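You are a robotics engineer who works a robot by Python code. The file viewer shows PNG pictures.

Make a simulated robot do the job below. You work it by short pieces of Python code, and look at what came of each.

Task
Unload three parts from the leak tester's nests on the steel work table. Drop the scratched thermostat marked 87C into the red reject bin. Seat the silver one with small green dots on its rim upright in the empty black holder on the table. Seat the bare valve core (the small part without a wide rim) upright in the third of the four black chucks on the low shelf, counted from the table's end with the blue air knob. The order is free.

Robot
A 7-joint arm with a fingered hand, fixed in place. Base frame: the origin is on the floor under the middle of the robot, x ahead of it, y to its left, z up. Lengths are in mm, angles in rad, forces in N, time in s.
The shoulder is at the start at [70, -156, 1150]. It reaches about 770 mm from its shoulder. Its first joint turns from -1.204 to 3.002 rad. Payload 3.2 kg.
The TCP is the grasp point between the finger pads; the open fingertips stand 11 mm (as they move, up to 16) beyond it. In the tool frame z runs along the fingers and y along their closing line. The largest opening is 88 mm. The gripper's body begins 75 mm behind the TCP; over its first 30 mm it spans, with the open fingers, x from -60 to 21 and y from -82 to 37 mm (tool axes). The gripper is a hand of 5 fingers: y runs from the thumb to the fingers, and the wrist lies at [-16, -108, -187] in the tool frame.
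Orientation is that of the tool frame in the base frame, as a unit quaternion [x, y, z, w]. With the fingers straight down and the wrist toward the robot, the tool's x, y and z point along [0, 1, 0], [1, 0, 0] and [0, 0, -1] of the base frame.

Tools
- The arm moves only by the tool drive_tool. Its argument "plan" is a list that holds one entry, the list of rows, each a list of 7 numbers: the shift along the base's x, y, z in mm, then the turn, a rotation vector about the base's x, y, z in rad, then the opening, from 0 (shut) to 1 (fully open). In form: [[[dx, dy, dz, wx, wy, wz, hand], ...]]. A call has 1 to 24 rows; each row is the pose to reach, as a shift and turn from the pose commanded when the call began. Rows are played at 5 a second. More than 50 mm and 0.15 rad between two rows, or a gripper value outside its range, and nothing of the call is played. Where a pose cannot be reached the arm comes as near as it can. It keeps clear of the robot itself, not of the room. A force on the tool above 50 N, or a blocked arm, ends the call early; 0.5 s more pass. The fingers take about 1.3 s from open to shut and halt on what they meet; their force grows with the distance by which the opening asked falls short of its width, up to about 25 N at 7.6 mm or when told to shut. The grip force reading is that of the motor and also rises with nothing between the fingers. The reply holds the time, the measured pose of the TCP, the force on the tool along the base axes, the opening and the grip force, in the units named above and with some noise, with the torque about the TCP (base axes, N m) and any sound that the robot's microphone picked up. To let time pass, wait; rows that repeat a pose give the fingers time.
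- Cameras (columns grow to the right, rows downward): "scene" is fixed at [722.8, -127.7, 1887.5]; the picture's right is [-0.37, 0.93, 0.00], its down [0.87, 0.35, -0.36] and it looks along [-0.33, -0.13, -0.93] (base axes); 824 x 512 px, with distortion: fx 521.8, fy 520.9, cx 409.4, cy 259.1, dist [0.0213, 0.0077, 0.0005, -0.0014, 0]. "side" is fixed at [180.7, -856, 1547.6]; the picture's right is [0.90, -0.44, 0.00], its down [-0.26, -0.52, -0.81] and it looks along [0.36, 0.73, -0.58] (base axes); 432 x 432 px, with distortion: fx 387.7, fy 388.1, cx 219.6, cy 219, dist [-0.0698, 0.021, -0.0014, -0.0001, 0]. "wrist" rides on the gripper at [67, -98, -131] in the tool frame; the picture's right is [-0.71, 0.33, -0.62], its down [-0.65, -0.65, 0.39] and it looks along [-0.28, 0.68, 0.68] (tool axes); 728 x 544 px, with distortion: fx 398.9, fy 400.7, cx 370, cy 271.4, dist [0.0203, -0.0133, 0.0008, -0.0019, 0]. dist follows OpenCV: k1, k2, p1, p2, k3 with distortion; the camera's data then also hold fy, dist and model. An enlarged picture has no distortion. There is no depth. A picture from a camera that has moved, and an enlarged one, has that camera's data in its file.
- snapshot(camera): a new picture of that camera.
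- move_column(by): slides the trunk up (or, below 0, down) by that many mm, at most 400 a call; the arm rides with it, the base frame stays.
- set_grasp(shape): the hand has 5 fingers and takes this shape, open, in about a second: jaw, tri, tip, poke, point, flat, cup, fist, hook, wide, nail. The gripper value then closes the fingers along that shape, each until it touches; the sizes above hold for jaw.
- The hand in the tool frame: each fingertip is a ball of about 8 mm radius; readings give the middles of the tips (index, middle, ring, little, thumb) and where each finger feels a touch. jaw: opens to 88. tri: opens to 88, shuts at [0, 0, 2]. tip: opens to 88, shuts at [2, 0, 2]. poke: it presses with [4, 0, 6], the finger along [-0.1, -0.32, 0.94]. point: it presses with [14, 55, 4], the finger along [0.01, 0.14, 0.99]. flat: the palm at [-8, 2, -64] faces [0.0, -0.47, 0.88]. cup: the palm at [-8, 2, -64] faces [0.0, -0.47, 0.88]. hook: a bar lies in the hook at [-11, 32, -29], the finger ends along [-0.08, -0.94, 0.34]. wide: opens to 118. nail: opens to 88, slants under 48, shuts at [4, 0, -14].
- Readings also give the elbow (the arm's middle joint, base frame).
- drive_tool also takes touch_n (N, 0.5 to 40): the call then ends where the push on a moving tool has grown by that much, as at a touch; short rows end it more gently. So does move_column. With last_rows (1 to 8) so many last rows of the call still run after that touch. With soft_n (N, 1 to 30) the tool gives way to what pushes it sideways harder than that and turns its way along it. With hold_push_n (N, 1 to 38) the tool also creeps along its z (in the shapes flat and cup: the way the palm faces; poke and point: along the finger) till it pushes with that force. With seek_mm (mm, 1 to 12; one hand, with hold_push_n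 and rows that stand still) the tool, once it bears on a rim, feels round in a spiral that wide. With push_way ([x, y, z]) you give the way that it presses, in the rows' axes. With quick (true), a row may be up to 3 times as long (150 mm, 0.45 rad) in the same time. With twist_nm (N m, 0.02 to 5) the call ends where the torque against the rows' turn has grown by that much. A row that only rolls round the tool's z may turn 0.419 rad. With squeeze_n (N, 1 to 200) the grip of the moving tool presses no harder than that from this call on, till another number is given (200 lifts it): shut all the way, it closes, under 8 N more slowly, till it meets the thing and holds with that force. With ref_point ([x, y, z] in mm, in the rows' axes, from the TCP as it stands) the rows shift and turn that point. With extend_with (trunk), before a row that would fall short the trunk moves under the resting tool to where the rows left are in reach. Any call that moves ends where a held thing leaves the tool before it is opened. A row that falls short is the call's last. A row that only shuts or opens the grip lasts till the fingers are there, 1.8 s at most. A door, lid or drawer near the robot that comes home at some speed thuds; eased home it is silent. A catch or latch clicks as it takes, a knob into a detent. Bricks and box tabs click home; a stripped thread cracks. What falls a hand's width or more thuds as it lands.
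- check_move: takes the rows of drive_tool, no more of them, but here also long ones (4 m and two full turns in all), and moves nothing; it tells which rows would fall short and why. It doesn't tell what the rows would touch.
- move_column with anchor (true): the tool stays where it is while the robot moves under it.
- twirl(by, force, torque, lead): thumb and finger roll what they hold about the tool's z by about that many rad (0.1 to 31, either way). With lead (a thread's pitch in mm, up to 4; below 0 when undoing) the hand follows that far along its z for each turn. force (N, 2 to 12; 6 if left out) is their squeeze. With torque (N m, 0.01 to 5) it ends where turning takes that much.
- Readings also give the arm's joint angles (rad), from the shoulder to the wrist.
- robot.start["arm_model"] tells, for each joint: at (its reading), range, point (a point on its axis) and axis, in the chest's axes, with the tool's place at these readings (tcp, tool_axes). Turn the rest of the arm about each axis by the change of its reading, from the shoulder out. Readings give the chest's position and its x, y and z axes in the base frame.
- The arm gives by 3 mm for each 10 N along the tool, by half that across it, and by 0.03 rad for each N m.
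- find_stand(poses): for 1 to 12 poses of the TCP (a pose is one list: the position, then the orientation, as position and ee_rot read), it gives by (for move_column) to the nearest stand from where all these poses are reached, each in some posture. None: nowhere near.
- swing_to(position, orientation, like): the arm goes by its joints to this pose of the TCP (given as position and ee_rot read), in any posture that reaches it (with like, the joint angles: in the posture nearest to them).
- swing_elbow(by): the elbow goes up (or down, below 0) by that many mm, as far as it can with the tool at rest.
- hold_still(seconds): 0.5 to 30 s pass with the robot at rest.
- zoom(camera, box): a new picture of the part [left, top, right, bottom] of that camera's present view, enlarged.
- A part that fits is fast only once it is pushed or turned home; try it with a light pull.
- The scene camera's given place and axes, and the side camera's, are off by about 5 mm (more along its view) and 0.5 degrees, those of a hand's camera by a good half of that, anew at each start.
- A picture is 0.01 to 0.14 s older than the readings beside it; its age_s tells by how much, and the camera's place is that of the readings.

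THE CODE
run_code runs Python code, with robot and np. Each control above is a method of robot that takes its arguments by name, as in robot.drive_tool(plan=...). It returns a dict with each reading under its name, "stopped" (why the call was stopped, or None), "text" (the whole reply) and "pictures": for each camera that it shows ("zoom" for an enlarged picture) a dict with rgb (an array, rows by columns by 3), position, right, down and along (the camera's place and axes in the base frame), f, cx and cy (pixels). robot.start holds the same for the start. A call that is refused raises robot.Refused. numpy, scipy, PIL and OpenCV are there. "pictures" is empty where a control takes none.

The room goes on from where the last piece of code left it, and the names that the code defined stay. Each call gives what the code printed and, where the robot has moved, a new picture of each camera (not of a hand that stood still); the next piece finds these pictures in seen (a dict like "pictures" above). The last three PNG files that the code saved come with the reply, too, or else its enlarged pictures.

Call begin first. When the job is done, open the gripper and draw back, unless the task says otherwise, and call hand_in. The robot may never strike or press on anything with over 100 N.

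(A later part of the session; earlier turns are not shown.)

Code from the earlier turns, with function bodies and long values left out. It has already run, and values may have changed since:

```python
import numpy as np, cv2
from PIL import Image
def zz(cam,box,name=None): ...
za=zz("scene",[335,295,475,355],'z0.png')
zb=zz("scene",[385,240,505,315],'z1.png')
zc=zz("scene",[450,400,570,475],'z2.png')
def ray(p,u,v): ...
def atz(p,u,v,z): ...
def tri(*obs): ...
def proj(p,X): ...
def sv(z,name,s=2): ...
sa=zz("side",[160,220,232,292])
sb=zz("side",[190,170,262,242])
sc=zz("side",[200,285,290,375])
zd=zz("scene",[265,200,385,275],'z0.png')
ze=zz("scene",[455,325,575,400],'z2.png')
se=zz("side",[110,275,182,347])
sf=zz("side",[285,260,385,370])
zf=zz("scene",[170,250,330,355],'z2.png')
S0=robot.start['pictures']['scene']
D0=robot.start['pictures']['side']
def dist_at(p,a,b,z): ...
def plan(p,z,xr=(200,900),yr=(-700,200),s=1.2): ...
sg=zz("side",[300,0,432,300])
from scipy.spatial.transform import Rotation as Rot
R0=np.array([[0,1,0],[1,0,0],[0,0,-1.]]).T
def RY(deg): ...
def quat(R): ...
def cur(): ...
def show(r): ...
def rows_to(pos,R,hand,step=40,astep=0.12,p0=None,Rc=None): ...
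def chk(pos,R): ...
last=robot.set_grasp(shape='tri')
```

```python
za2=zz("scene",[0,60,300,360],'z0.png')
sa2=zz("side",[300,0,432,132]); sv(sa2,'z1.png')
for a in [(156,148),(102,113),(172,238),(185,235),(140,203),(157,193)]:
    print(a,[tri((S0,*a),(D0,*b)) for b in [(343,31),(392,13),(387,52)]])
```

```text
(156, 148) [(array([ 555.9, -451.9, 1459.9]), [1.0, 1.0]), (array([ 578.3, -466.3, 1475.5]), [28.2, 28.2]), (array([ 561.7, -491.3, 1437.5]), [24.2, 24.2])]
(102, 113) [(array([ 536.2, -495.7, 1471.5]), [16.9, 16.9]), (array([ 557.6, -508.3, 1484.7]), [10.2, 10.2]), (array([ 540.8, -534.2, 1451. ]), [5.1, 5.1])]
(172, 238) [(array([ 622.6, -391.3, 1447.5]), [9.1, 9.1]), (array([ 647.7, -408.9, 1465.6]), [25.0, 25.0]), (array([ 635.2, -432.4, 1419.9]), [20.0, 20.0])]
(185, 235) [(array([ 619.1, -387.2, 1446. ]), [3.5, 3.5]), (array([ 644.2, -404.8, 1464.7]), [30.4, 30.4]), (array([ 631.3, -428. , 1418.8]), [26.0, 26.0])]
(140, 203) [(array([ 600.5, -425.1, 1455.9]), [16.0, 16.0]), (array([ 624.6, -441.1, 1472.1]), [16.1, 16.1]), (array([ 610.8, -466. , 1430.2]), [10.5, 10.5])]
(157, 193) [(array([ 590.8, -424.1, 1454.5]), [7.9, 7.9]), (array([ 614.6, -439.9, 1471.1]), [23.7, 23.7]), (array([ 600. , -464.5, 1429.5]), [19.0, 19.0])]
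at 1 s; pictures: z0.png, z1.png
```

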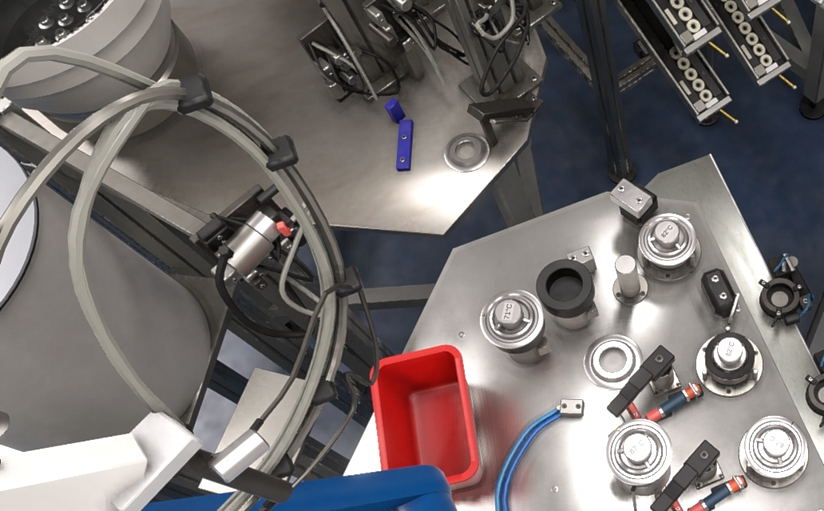

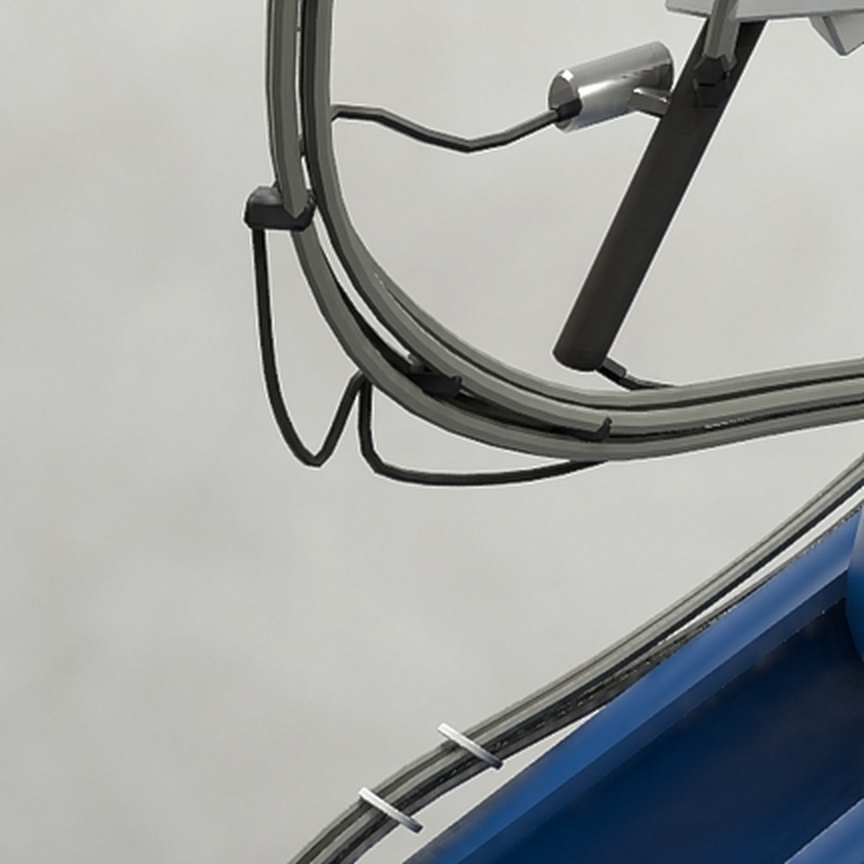

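```python
print('clip',tri((za2,345,288),(sa2,280/2,208/2)))
print('loop low',tri((za2,372,382),(sa2,315/2,462/2)))
print('clip2',tri((za2,323,392),(sa2,440/2,382/2)))
print('rod end',tri((za2,285,492),(sa2,578/2,360/2)))
print('sensor',tri((za2,258,440),(sa2,565/2,100/2)))
AM=robot.start['arm_model']
def fk(q,chest):
    T=np.eye(4); pts=[]
    for i in range(7):
        p=np.array(AM['point'][i]);a=np.array(AM['axis'][i]);a=a/np.linalg.norm(a)
        pts.append((T@np.r_[p,1])[:3])
        Rr=Rot.from_rotvec(a*(q[i]-AM['at'][i])).as_matrix()
        M=np.eye(4);M[:3,:3]=Rr;M[:3,3]=p-Rr@p
        T=T@M
    pts.append((T@np.r_[AM['tcp'],1])[:3])
    return np.array(pts)+np.array(chest),T[:3,:3]@np.array(AM['tool_axes']).T
def drive(rows,**kw):
    global last
    last=robot.drive_tool(plan=[rows],**kw); show(last); return last
def goto(pos,R,hand,step=35,astep=0.1,**kw):
    rows=rows_to(pos,R,hand,step,astep)
    c=robot.check_move(plan=[rows])['text']
    if 'every row is in reach' not in c:
        print('NOT MOVED',c[:500]); return None
    return drive(rows,**kw)
goto([465,-120,1090],RY(-35),0.6)
print(fk(last['joint angles'],last['chest position'])[0]); print(last['fingertips'])
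```

```text
clip (array([ 614.6, -385.4, 1447.3]), [0.9, 0.9])
loop low (array([ 647.2, -376.9, 1384.9]), [2.0, 2.0])
clip2 (array([ 666.8, -391.4, 1404.6]), [3.7, 3.7])
rod end (array([ 724. , -382.4, 1402.3]), [3.5, 3.5])
sensor (array([ 706.2, -376.1, 1462.6]), [2.5, 2.5])
t 3.5 pos [462.5, -121.0, 1091.5] yaw -35.0 z [0.003, -0.001, -1.0] F [0.5, -0.1, -0.5] M [0.03, 0.0, 0.0] w 51.8 gf 0.0 stop None
   q [2.637, 0.757, 0.88, 2.075, 1.611, 1.449, -1.445] elbow [181.3, -313.2, 1311.1] trunk [-775.0, 65.0]
[[  70.6  -90.1 1149.3]
 [  70.6 -155.7 1149.4]
 [  96.8 -206.9 1196.8]
 [ 180.7 -310.6 1311.9]
 [ 252.9 -240.2 1313.1]
 [ 364.6  -71.  1277.8]
 [ 392.   -90.1 1234.1]
 [ 463.2 -120.  1091.6]]
[[9.1, 33.0, 3.8], [-10.6, 33.9, 4.3], [-28.5, -4.9, -47.1], [-42.5, -6.7, -53.0], [-0.1, -35.2, 3.0]]
at 3 s; pictures: scene, wrist, side
```

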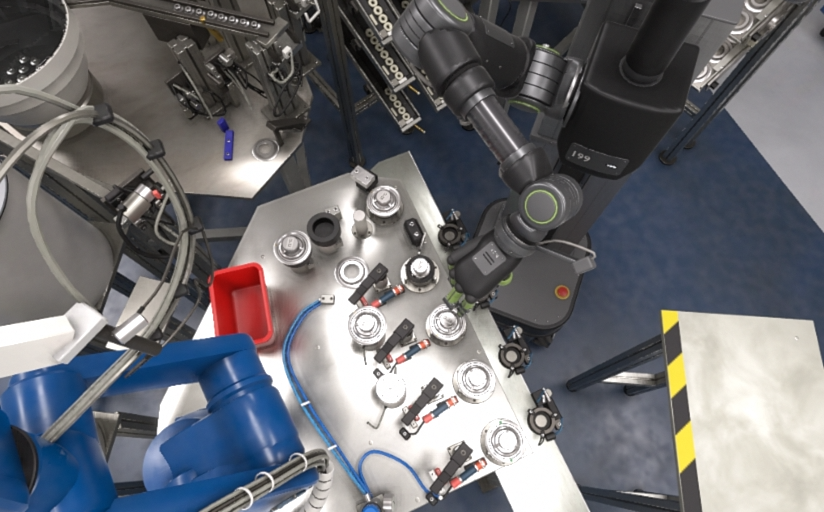

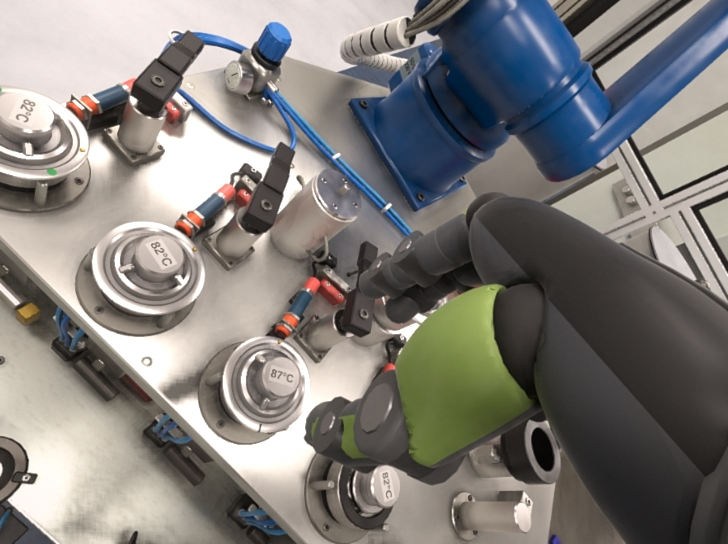

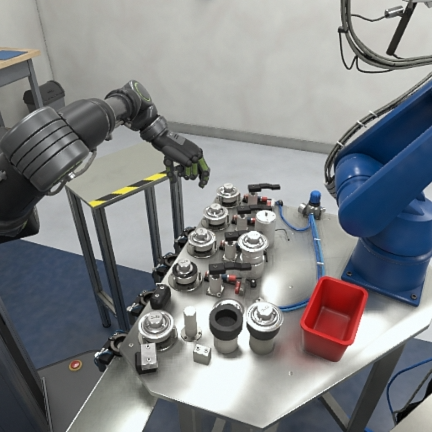

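```python
LM={'p87':[509.4,-159,942.7],'pg':[634.9,-16.9,944.5],'g1':[611.9,-3.8,943.5],'p71':[472.4,-497.2,987.8]}
LM['g2']=atz(zc,420,411,943.5).tolist()
LM['p82']=atz(ze,32,395,943).tolist()
zt=zz("scene",[340,170,430,226])
def blobs(rgb,kind):
    hsv=cv2.cvtColor(rgb,cv2.COLOR_RGB2HSV).astype(int)
    H,S,V=hsv[...,0],hsv[...,1],hsv[...,2]
    m=((H>=15)&(H<=35)&(S>85)&(V>90)) if kind=='p' else ((H>=55)&(H<=85)&(S>80)&(V>60))
    m=cv2.morphologyEx(m.astype(np.uint8),cv2.MORPH_CLOSE,np.ones((5,5),np.uint8))
    cs,_=cv2.findContours(m,cv2.RETR_EXTERNAL,cv2.CHAIN_APPROX_NONE)
    out=[]
    for c in cs:
        h=cv2.convexHull(c);M=cv2.moments(h)
        if M['m00']>8: out.append((M['m10']/M['m00'],M['m01']/M['m00'],M['m00']))
    return out
print(blobs(zt['rgb'],'p'))
b=blobs(zt['rgb'],'p')[0]; LM['pe']=atz(zt,b[0],b[1],941.5).tolist()
LM['po']=tri((za,117,180),(D0,*proj(D0,atz(za,117,180,988))[0]))[0].tolist()
print(LM)
OBS=[]
def collect(cam,names=None,tol=14):
    global last
    s=robot.snapshot(camera=cam); P=s['pictures'][cam]; H,W=P['rgb'].shape[:2]
    got=[]
    for n,X in LM.items():
        if names and n not in names: continue
        dep=(np.array(X)-P['position'])@P['along']
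        if dep<50: continue
        u,v=proj(P,X)[0]
        if not(12<u<W-12 and 12<v<H-12): continue
        hw=W/12;hh=H/12
        l=min(max(u-hw,0),W-2*hw);t=min(max(v-hh,0),H-2*hh)
        z=zz(cam,[int(l),int(t),int(l+2*hw),int(t+2*hh)])
        uz,vz=proj(z,X)[0]; sc_=z['f']/dep
        bs=[b for b in blobs(z['rgb'],n[0]) if np.hypot(b[0]-uz,b[1]-vz)<tol*sc_ and (1.5 if n[0]=='p' else 5)<b[2]/sc_**2<(12 if n[0]=='p' else 30)]
        if bs:
            b=min(bs,key=lambda b:np.hypot(b[0]-uz,b[1]-vz))
            OBS.append(dict(cam=cam,n=n,P={k:v for k,v in z.items() if k!='rgb'},uv=b[:2]))
            got.append((n,round((b[0]-uz)/sc_,1),round((b[1]-vz)/sc_,1),round(b[2]/sc_**2,1)))
    print(cam,got)
    return P
collect('wrist');collect('scene');collect('side')
Image.fromarray(zt['rgb']).save('z0.png')
```

```text
[(291.107365792759, 201.32958801498128, 133.5)]
{'p87': [509.4, -159, 942.7], 'pg': [634.9, -16.9, 944.5], 'g1': [611.9, -3.8, 943.5], 'p71': [472.4, -497.2, 987.8], 'g2': [662.1864063204328, 32.70663962132424, 943.5], 'p82': [574.941004136525, -92.03730119814342, 943.0], 'pe': [281.5922534106792, -387.56472943909665, 941.5], 'po': [534.9968928515428, -307.25730096404544, 988.0333666941473]}
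wrist [('p87', np.float64(-1.0), np.float64(4.0), np.float64(6.8)), ('pg', np.float64(-2.1), np.float64(1.9), np.float64(8.7)), ('g1', np.float64(-2.6), np.float64(2.0), np.float64(20.9)), ('p82', np.float64(-0.9), np.float64(2.2), np.float64(8.9)), ('po', np.float64(1.1), np.float64(2.4), np.float64(3.6))]
scene [('p87', np.float64(0.5), np.float64(-0.3), np.float64(5.1)), ('pg', np.float64(0.7), np.float64(-0.6), np.float64(4.0)), ('g1', np.float64(0.7), np.float64(-0.8), np.float64(13.9)), ('p71', np.float64(0.7), np.float64(-0.6), np.float64(6.0)), ('g2', np.float64(0.1), np.float64(-0.0), np.float64(15.1)), ('p82', np.float64(-0.5), np.float64(0.3), np.float64(2.3)), ('pe', np.float64(-0.2), np.float64(-0.1), np.float64(6.2)), ('po', np.float64(-0.1), np.float64(-0.2), np.float64(5.6))]
side [('p87', np.float64(0.5), np.float64(-0.1), np.float64(3.1)), ('pg', np.float64(1.0), np.float64(0.0), np.float64(3.7)), ('g1', np.float64(0.9), np.float64(0.0), np.float64(7.0)), ('p71', np.float64(1.0), np.float64(0.2), np.float64(5.6)), ('p82', np.float64(1.6), np.float64(-0.3), np.float64(3.9)), ('pe', np.float64(-2.0), np.float64(1.9), np.float64(5.7)), ('po', np.float64(2.7), np.float64(-7.0), np.float64(4.6))]
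at 3 s; pictures: z0.png
```

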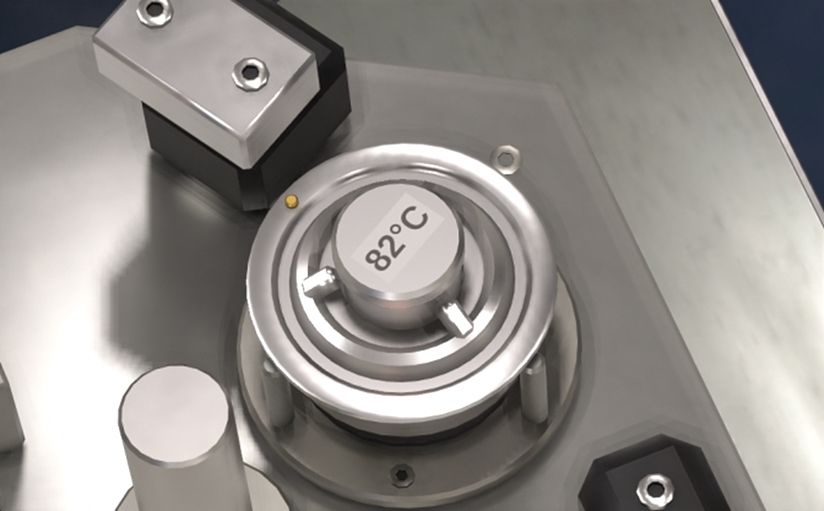

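```python
VIEWS=[]
for p,y in [([600,0,1070],15),([590,-20,1070],-25),([520,-130,1060],-5),([500,-200,1075],-70),([420,-290,1090],-85),([420,-380,1095],-45)]:
    r=goto(p,RY(y),0.6)
    if r is None: continue
    robot.hold_still(seconds=0.5)
    VIEWS.append(collect('wrist'))
Image.fromarray(np.vstack([np.hstack([v['rgb'] for v in VIEWS[i:i+2]]) for i in range(0,len(VIEWS)//2*2,2)])).save('z0.png')
```

```text
t 5.8 pos [603.7, 1.1, 1071.2] yaw 14.7 z [-0.0, 0.003, -1.0] F [-0.3, 0.1, 0.4] M [-0.02, -0.01, 0.0] w 51.8 gf 0.0 stop None
   q [2.149, 0.449, 1.098, 1.388, 1.73, 0.953, -2.468] elbow [274.4, -238.8, 1266.0] trunk [-775.0, 65.0]
wrist [('pg', np.float64(-1.1), np.float64(5.0), np.float64(8.5)), ('g1', np.float64(-1.2), np.float64(4.8), np.float64(19.2)), ('g2', np.float64(0.5), np.float64(4.1), np.float64(15.8))]
t 8.7 pos [587.5, -19.3, 1065.9] yaw -24.7 z [-0.007, 0.0, -1.0] F [0.5, -0.3, -0.6] M [-0.03, 0.01, 0.02] w 51.8 gf 0.0 stop None
   q [2.265, 0.269, 0.962, 1.401, 1.656, 1.243, -1.689] elbow [269.5, -199.8, 1296.5] trunk [-775.0, 65.0]
wrist [('pg', np.float64(-2.3), np.float64(1.9), np.float64(8.2)), ('g1', np.float64(-2.5), np.float64(2.0), np.float64(19.2)), ('g2', np.float64(-1.4), np.float64(0.3), np.float64(17.8))]
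t 11.0 pos [520.9, -131.2, 1060.6] yaw -4.9 z [0.003, -0.006, -1.0] F [-0.3, -0.1, 0.1] M [0.05, -0.01, -0.03] w 51.8 gf 0.0 stop None
   q [2.505, 0.904, 0.826, 1.963, 1.508, 1.077, -2.058] elbow [186.4, -337.1, 1276.9] trunk [-775.0, 65.0]
wrist [('p87', np.float64(-0.0), np.float64(5.7), np.float64(7.7)), ('pg', np.float64(-0.5), np.float64(3.5), np.float64(8.3)), ('g1', np.float64(-0.8), np.float64(3.3), np.float64(18.1)), ('g2', np.float64(0.7), np.float64(2.1), np.float64(10.9)), ('p82', np.float64(0.7), np.float64(3.8), np.float64(7.4)), ('po', np.float64(9.0), np.float64(5.1), np.float64(5.6))]
t 15.1 pos [499.3, -198.9, 1076.8] yaw -70.1 z [0.003, 0.005, -1.0] F [0.4, -0.1, 0.3] M [0.03, 0.0, -0.02] w 51.8 gf 0.0 stop None
   q [2.522, 0.63, 0.757, 1.754, 1.677, 1.618, -1.134] elbow [206.8, -288.4, 1310.7] trunk [-775.0, 65.0]
wrist [('p87', np.float64(-1.3), np.float64(1.4), np.float64(7.8)), ('po', np.float64(4.5), np.float64(-3.2), np.float64(5.4))]
t 16.8 pos [421.3, -290.6, 1090.3] yaw -84.7 z [0.0, -0.002, -1.0] F [-0.6, -0.1, 0.0] M [0.02, -0.02, -0.01] w 51.8 gf 0.2 stop None
   q [2.815, 0.953, 0.562, 1.988, 1.613, 1.826, -1.045] elbow [142.3, -349.9, 1290.1] trunk [-775.0, 65.0]
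wrist [('po', np.float64(-1.3), np.float64(-6.3), np.float64(7.9))]
t 19.2 pos [418.8, -379.7, 1092.3] yaw -45.6 z [0.004, 0.002, -1.0] F [-0.4, 0.0, -0.6] M [0.0, 0.0, -0.01] w 51.8 gf 0.0 stop None
   q [2.826, 1.714, 0.822, 2.082, 1.073, 1.794, -2.117] elbow [84.3, -406.1, 1132.5] trunk [-775.0, 65.0]
wrist [('po', np.float64(1.8), np.float64(-4.9), np.float64(9.8))]
at 20 s; pictures: scene, wrist, side, z0.png
```

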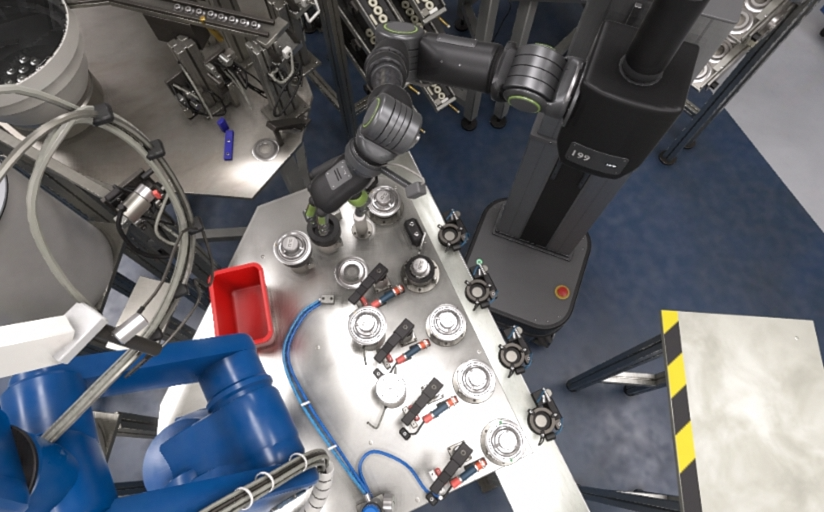

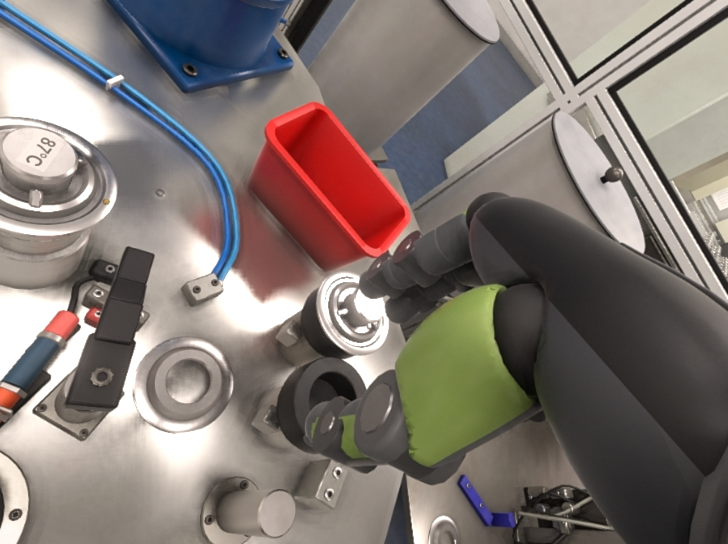

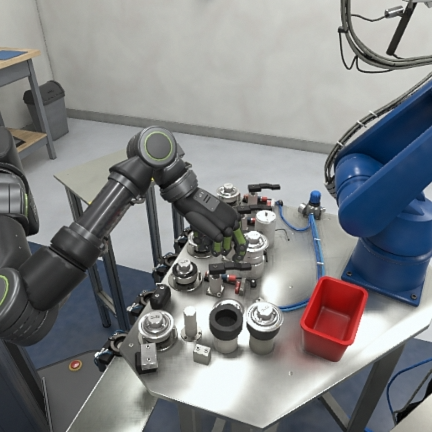

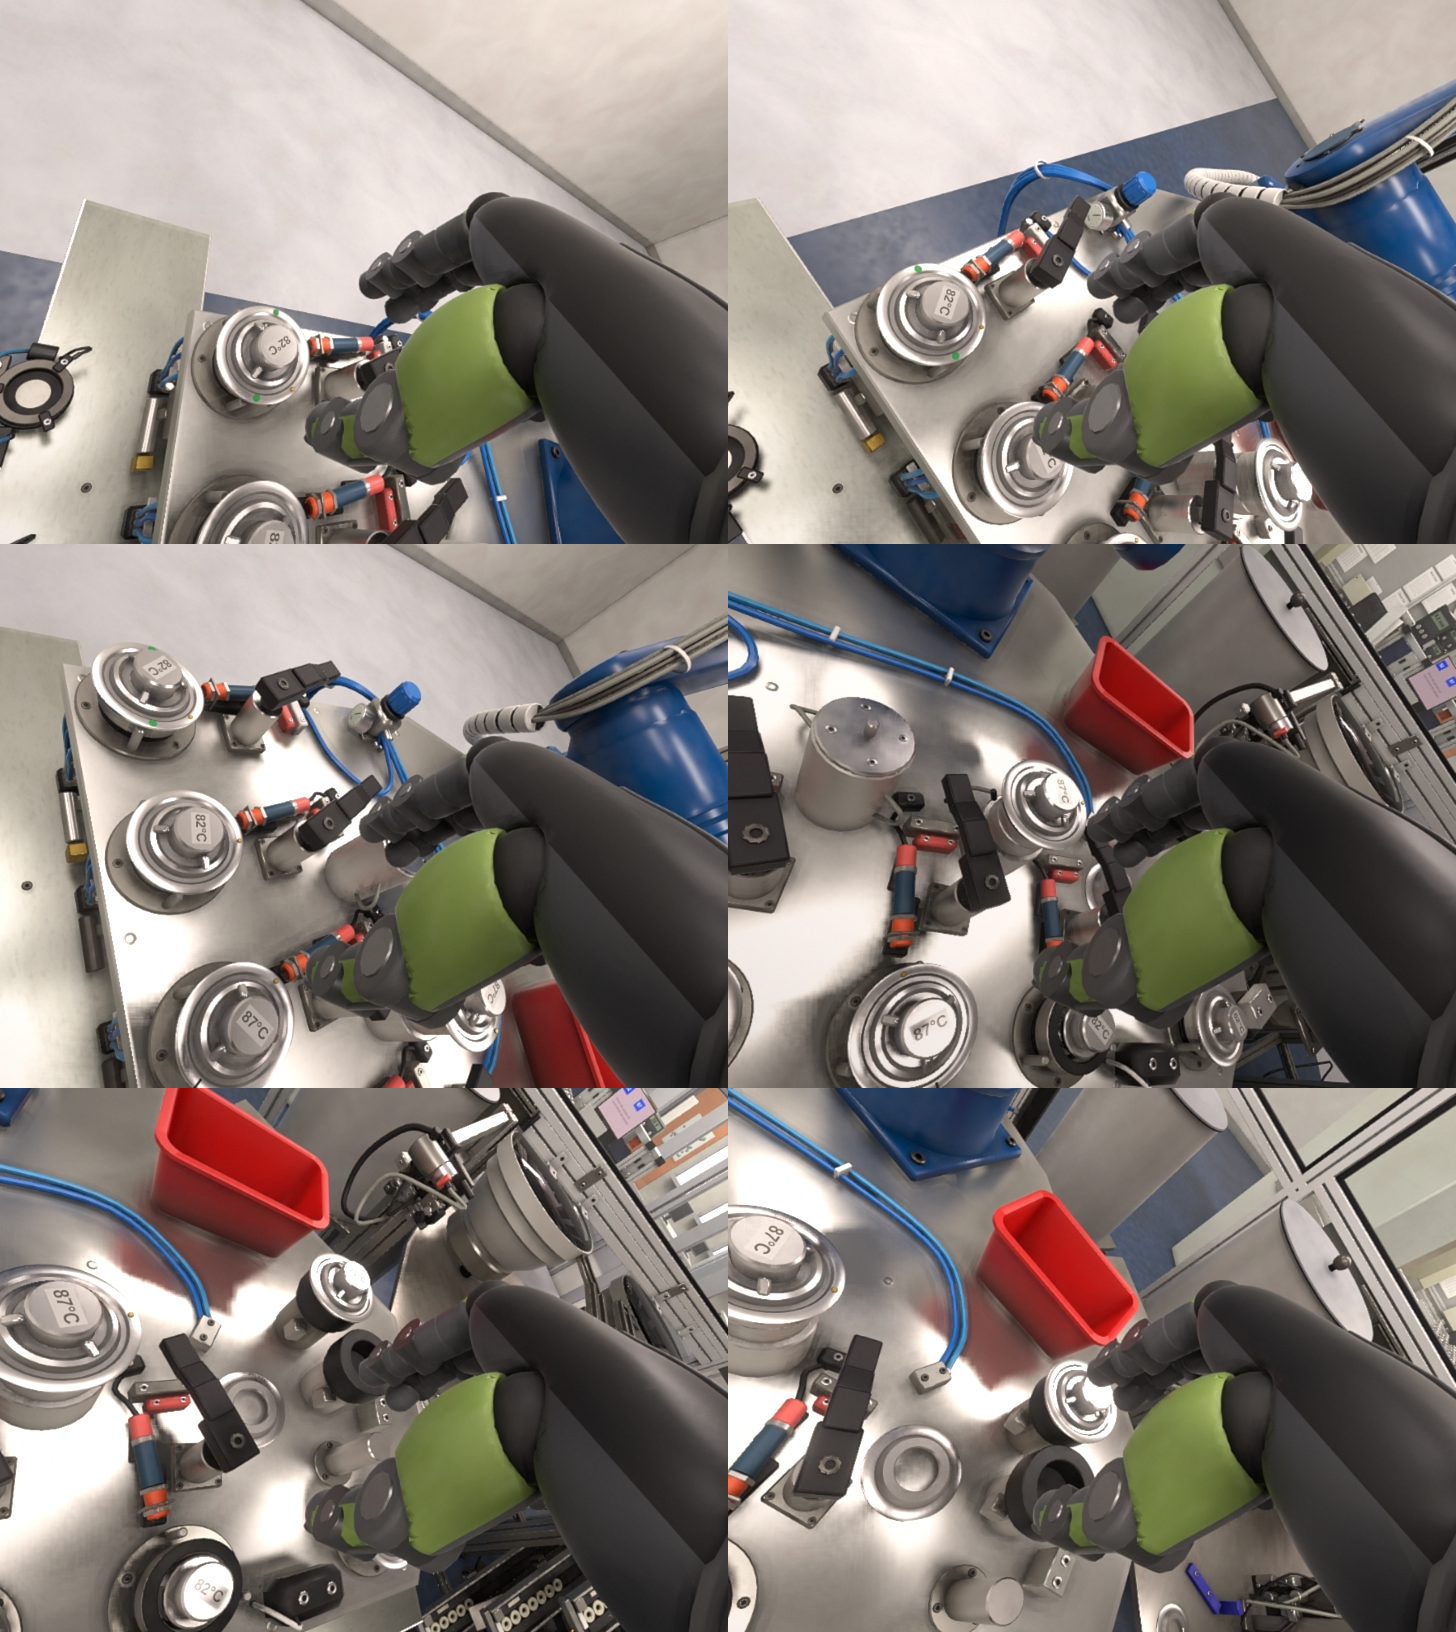

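```python
from scipy.optimize import least_squares
for p,y in [([385,-425,1095],-85),([350,-400,1085],-120)]:
    r=goto(p,RY(y),0.6)
    if r is None: continue
    robot.hold_still(seconds=0.5)
    VIEWS.append(collect('wrist'))
    if y==-85: zh1=zz('wrist',[180,200,440,394],'z0.png')
def corr(P,c):
    A=np.array([P['right'],P['down'],P['along']]).T
    U,_,Vt=np.linalg.svd(A);A=U@Vt
    Q=dict(P);Q['position']=np.array(P['position'])+A@c[:3]
    B=A@Rot.from_rotvec(c[3:]).as_matrix()
    Q['right'],Q['down'],Q['along']=B.T
    return Q
CAL={}
def ba():
    names=sorted({o['n'] for o in OBS}); cams=['wrist','scene','side']
    x0=np.r_[np.zeros(18),np.concatenate([LM[n] for n in names])]
    def res(x):
        r=[]
        for o in OBS:
            ci=cams.index(o['cam']);P=corr(o['P'],x[6*ci:6*ci+6]);X=x[18+3*names.index(o['n']):][:3]
            oo,d=ray(P,*o['uv']);e=X-oo;e=e-d*(e@d)
            r+=[e@P['right']/0.5,e@P['down']/0.5]
        r+=list(x[0:3]/2)+list(x[3:6]/0.004)
        for k in (6,12): r+=list(x[k:k+3]/np.array([4,4,7]))+list(x[k+3:k+6]/0.007)
        return np.array(r)
    s=least_squares(res,x0,loss='soft_l1',x_scale='jac')
    for i,c in enumerate(cams): CAL[c]=s.x[6*i:6*i+6]; print(c,s.x[6*i:6*i+3],np.degrees(s.x[6*i+3:6*i+6]).round(2).tolist())
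    cov=np.sqrt(np.diag(np.linalg.pinv(s.jac.T@s.jac)))
    for i,n in enumerate(names): print(n,s.x[18+3*i:21+3*i],'d',s.x[18+3*i:21+3*i]-LM[n],'sd',cov[18+3*i:21+3*i])
    rr=res(s.x)[:2*len(OBS)].reshape(-1,2)*0.5
    print('rms',np.sqrt((rr**2).mean()),[(o['cam'][:2],o['n'],round(float(np.hypot(*e)),1)) for o,e in zip(OBS,rr) if np.hypot(*e)>0.7])
    return {n:s.x[18+3*i:21+3*i] for i,n in enumerate(names)}
LM2=ba()
```

```text
NOT MOVED would fall short: row 6, 7 (row 6: joint 6 at its end (1 is at the shoulder); short by 4.0 mm and 0.035 rad; another posture of the arm reaches the last pose; with extend_with the robot looks for a place from which the rows are in reach)
fingertips at the last pose, as now bent (base frame): [[398.0, -457.0, 1093.0], [379.0, -460.0, 1092.0], [357.0, -423.0, 1144.0], [344.0, -422.0, 1150.0], [383.0, -390.0, 1093.0]]
NOT MOVED would fall short: row 6, 7, 8, 9, 10, 11, 12, 13 (row 6: joint 6 at its end (1 is at the shoulder); short by 7.0 mm and 0.122 rad; another posture of the arm reaches the last pose; with extend_with the robot looks for a place from which the rows are in reach)
fingertips at the last pose, as now bent (base frame): [[342.0, -433.0, 1083.0], [325.0, -424.0, 1082.0], [328.0, -381.0, 1134.0], [318.0, -373.0, 1140.0], [368.0, -369.0, 1083.0]]
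wrist [-0.  -0.   1.8] [0.94, 0.66, -0.14]
scene [ -1.3  -1.2 -13.2] [0.05, -0.14, 0.37]
side [ 0.5 -0.4 -1.6] [-0.06, 0.11, -0.02]
g1 [615.   -5.5 942.8] d [ 3.1 -1.7 -0.7] sd [0.6 0.5 2.8]
g2 [666.8  30.8 944.3] d [ 4.6 -1.9  0.8] sd [0.8 0.6 3. ]
p71 [ 471.8 -503.2  993.3] d [-0.6 -6.   5.5] sd [1.2 1.3 2.7]
p82 [578.1 -95.5 943.7] d [ 3.2 -3.4  0.7] sd [0.6 0.5 2.7]
p87 [ 510.8 -162.5  944.1] d [ 1.4 -3.5  1.4] sd [0.5 0.5 2.7]
pe [ 279.9 -392.8  944.3] d [-1.7 -5.2  2.8] sd [1.2 1.3 3. ]
pg [638.3 -18.8 943.9] d [ 3.4 -1.9 -0.6] sd [0.6 0.5 2.8]
po [ 537.8 -311.2  998.5] d [ 2.8 -4.  10.4] sd [0.7 0.6 2.5]
rms 0.5875977997052801 [('wr', 'po', 4.6), ('wr', 'p87', 0.8), ('wr', 'po', 1.1)]
at 20 s; pictures: scene, wrist, side
```

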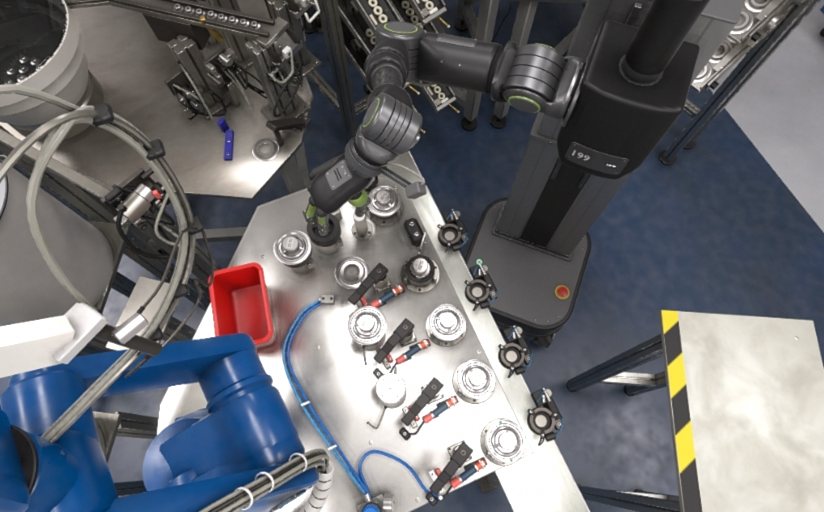

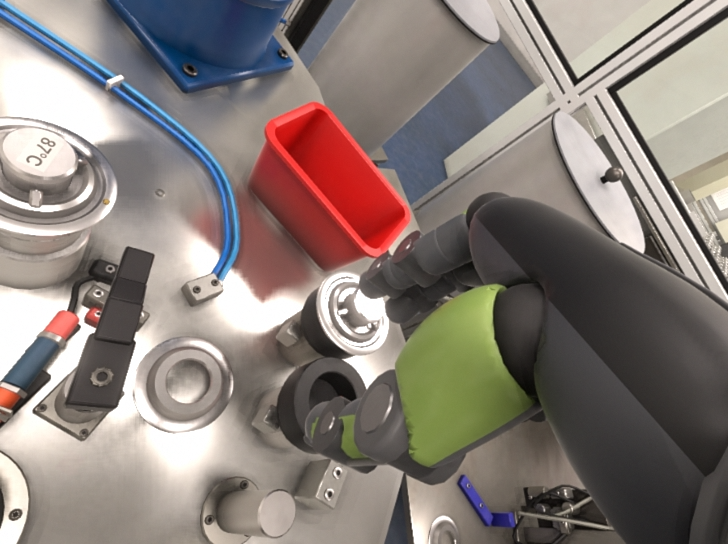

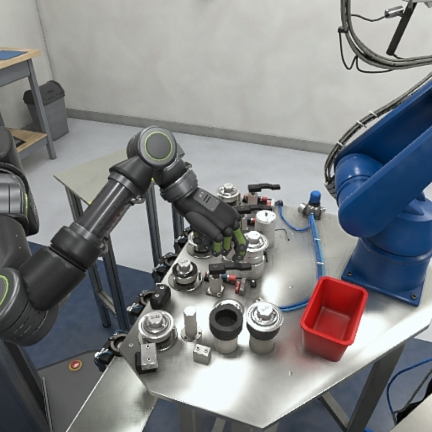

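```python
def err(o):
    oo,d=ray(corr(o['P'],CAL[o['cam']]),*o['uv']);e=LM2[o['n']]-oo;return np.linalg.norm(e-d*(e@d))
OBS=[o for o in OBS if err(o)<3]
LM2=ba(); LM={k:v.tolist() for k,v in LM2.items()}
cS=lambda p:corr(p,CAL['scene']); cD=lambda p:corr(p,CAL['side']); cW=lambda p:corr(p,CAL['wrist'])
def T2(a,b): return tri((cS(a[0]),a[1],a[2]),(cD(b[0]),b[1]/2,b[2]/2))
G={}
for n,a,b in [('core',(zb,244,171),(sa,291,501)),('87',(za,662,222),(sa,501,134)),('green',(zc,397,279),(sb,457,184)),('holder',(zd,398,185),(sc,251,310)),('71',(zd,175,293),(sc,616,224)),
  ('jaw',(zb,714,306),(se,373,232)),('c1',(zf,460,70),(sf,165,515)),('c2',(zf,220,112),(sf,560,652)),('c3',(zf,510,430),(sf,325,132)),('table',(zf,737,472),(sf,85,205))]:
    X,e=T2(a,b);G[n]=X;print(n,X,e)
last=robot.swing_elbow(by=120); show(last)
```

```text
wrist [ 0.  -1.4  4.5] [0.43, 0.25, -0.2]
scene [ -1.4  -0.6 -11. ] [0.03, -0.14, 0.39]
side [ 0.2 -0.2 -0.5] [-0.18, 0.13, -0.05]
g1 [615.   -5.5 939.6] d [ 3.1 -1.7 -3.9] sd [0.6 0.5 3.1]
g2 [667.   30.8 940.8] d [ 4.8 -1.9 -2.7] sd [0.8 0.6 3.3]
p71 [ 471.8 -503.2  991. ] d [-0.6 -6.   3.2] sd [1.2 1.3 3. ]
p82 [578.2 -95.4 940.4] d [ 3.2 -3.4 -2.6] sd [0.6 0.6 3.1]
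p87 [ 510.8 -162.5  940.9] d [ 1.4 -3.5 -1.8] sd [0.5 0.5 3. ]
pe [ 279.8 -392.8  941.7] d [-1.8 -5.3  0.2] sd [1.2 1.3 3.3]
pg [638.3 -18.8 940.6] d [ 3.4 -1.9 -3.9] sd [0.6 0.6 3.1]
po [ 537.9 -311.4  996. ] d [ 2.9 -4.1  8. ] sd [0.6 0.6 2.9]
rms 0.21987268327964907 [('wr', 'po', 0.7)]
core [ 399.  -239.5  958.2] [0.1, 0.1]
87 [ 480.4 -154.5  958.6] [0.3, 0.3]
green [641.3  13.  958.3] [0.3, 0.3]
holder [ 402.3 -439.5  980.3] [0.0, 0.0]
71 [ 463.6 -472.7 1008.4] [0.0, 0.0]
jaw [315.6 -98.4 755.5] [0.1, 0.1]
c1 [ 515.2 -517.7  978.4] [1.1, 1.1]
c2 [ 566.3 -592.2  986.6] [1.8, 1.8]
c3 [ 632.5 -433.8  979.1] [1.3, 1.3]
table [ 607.7 -369.1  902.6] [0.1, 0.1]
t 22.2 pos [418.8, -379.6, 1092.2] yaw -45.4 z [0.003, -0.001, -1.0] F [1.0, 0.2, 0.0] M [0.0, 0.02, 0.03] w 51.8 gf 0.0 stop None
   q [2.34, 1.716, 1.22, 2.115, 1.089, 1.703, -2.07] elbow [72.4, -402.7, 1158.6] trunk [-775.0, 65.0]
at 22 s; pictures: scene, wrist, side
```

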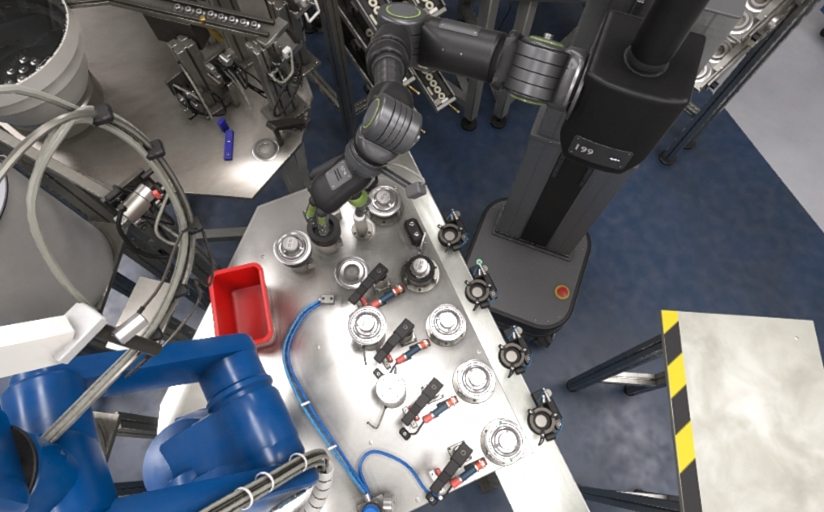

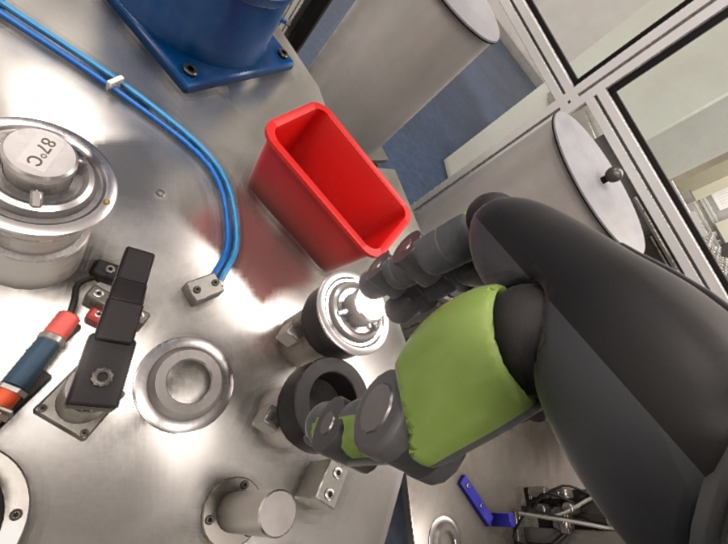

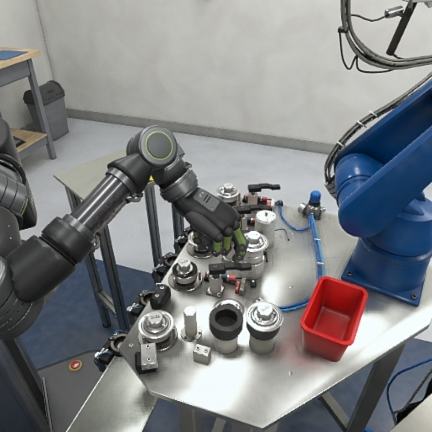

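```python
def RT(yaw,tx=0,ty=0): return RY(yaw)@Rot.from_euler('xy',[tx,ty],degrees=True).as_matrix()
goto([470,-220,1090],RY(-45),0.6)
for p,R in [([480,-130,1060],RT(-35,20,0)),([520,-90,1060],RT(-35,-15,0)),([500,-110,1050],RT(-35,0,20))]:
    r=goto(p,R,0.6)
    if r is None: continue
    robot.hold_still(seconds=0.5)
    VIEWS.append(collect('wrist'))
LM2=ba(); LM={k:v.tolist() for k,v in LM2.items()}
for n,c,z,pts in [('87',G['87'],za,[(601,215),(676,290),(708,190)]),('green',G['green'],zc,[(391,202),(320,310),(451,328)])]:
    for u,v in pts:
        d=atz(cS(z),u,v,947)-c; print(n,np.degrees(np.arctan2(d[1],d[0])).round(0),np.hypot(*d[:2]).round(1))
goto([470,-140,1040],RY(-35),0.6)
P=robot.snapshot(camera='wrist')['pictures']['wrist']
u,v=proj(cW(P),G['87'])[0]
zw=zz('wrist',[int(u-100),int(v-70),int(u+100),int(v+80)],'z0.png')
```

```text
t 23.8 pos [471.6, -220.9, 1090.8] yaw -45.1 z [0.0, 0.004, -1.0] F [-0.6, -0.2, 0.4] M [0.04, 0.02, 0.03] w 51.8 gf 0.1 stop None
   q [2.272, 1.143, 1.168, 2.077, 1.281, 1.698, -1.532] elbow [176.2, -369.3, 1244.0] trunk [-797.0, 43.0]
t 25.1 pos [480.2, -128.9, 1061.0] yaw -34.9 z [-0.282, 0.195, -0.939] F [0.0, 0.5, 0.0] M [0.02, -0.02, -0.03] w 51.8 gf 0.1 stop None
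   q [2.101, 0.908, 1.265, 1.826, 1.613, 1.583, -1.665] elbow [226.0, -335.0, 1252.6] trunk [-797.0, 43.0]
wrist [('g1', np.float64(-3.7), np.float64(-0.7), np.float64(22.7)), ('g2', np.float64(-3.7), np.float64(-1.2), np.float64(23.6)), ('p82', np.float64(-2.6), np.float64(0.6), np.float64(8.6)), ('p87', np.float64(-2.1), np.float64(1.9), np.float64(6.1)), ('pg', np.float64(-3.3), np.float64(-0.8), np.float64(10.3))]
t 27.4 pos [519.4, -90.2, 1058.0] yaw -34.9 z [0.211, -0.152, -0.966] F [-0.5, -0.4, 1.5] M [-0.03, -0.03, 0.04] w 51.8 gf 0.2 stop None
   q [2.147, 0.632, 1.119, 2.005, 1.091, 1.611, -1.215] elbow [256.6, -284.3, 1279.1] trunk [-797.0, 43.0]
wrist [('g1', np.float64(-6.1), np.float64(2.2), np.float64(21.1)), ('p82', np.float64(-4.1), np.float64(3.7), np.float64(8.9)), ('pg', np.float64(-5.4), np.float64(1.8), np.float64(8.4)), ('po', np.float64(-9.2), np.float64(-8.9), np.float64(1.6))]
t 29.3 pos [500.0, -109.4, 1051.7] yaw -34.8 z [0.196, 0.284, -0.939] F [0.3, 0.3, 0.7] M [0.01, 0.0, 0.0] w 51.8 gf 0.2 stop None
   q [2.15, 1.075, 1.145, 2.204, 1.133, 1.293, -1.223] elbow [195.7, -361.9, 1239.2] trunk [-797.0, 43.0]
wrist [('g1', np.float64(-2.4), np.float64(3.9), np.float64(19.0)), ('g2', np.float64(-2.3), np.float64(3.6), np.float64(16.3)), ('p82', np.float64(-1.5), np.float64(4.9), np.float64(8.1)), ('pg', np.float64(-2.0), np.float64(3.9), np.float64(8.7))]
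wrist [-2.  -0.9  7.5] [0.17, 0.2, -0.16]
scene [-1.6  0.7 -7.4] [0.02, -0.15, 0.43]
side [-0.   2.6  0.3] [-0.24, 0.17, -0.06]
g1 [615.5  -5.8 935.1] d [ 0.4 -0.3 -4.5] sd [0.5 0.5 0.9]
g2 [667.5  30.4 935.9] d [ 0.5 -0.4 -4.9] sd [0.7 0.6 1.1]
p71 [ 472.  -503.8  986.5] d [ 0.1 -0.6 -4.4] sd [1.1 1.3 1.8]
p82 [578.6 -95.6 935.8] d [ 0.4 -0.2 -4.6] sd [0.5 0.5 0.9]
p87 [ 511.  -162.7  936.2] d [ 0.2 -0.2 -4.7] sd [0.5 0.5 1.1]
pe [ 279.7 -393.2  937. ] d [-0.1 -0.3 -4.7] sd [1.2 1.3 2. ]
pg [638.7 -19.2 936.1] d [ 0.4 -0.4 -4.5] sd [0.6 0.5 0.9]
po [ 538.2 -311.8  991.6] d [ 0.3 -0.5 -4.5] sd [0.6 0.6 1.1]
rms 1.5784674328615653 [('wr', 'p87', 0.9), ('wr', 'po', 1.4), ('wr', 'p82', 0.8), ('wr', 'p87', 0.8), ('wr', 'g1', 1.0), ('wr', 'p82', 0.9), ('wr', 'pg', 1.2), ('wr', 'po', 15.0), ('wr', 'g2', 0.7)]
87 -81.0 19.3
87 33.0 20.4
87 150.0 19.5
green -161.0 18.4
green -47.0 20.1
green 71.0 17.9
t 31.0 pos [468.6, -140.7, 1040.4] yaw -35.1 z [0.003, -0.005, -1.0] F [1.1, 0.1, -0.6] M [0.02, -0.02, 0.0] w 51.8 gf 0.0 stop None
   q [2.18, 0.967, 1.129, 2.159, 1.248, 1.564, -1.393] elbow [210.7, -344.0, 1253.6] trunk [-797.0, 43.0]
at 31 s; pictures: scene, wrist, side, z0.png
```

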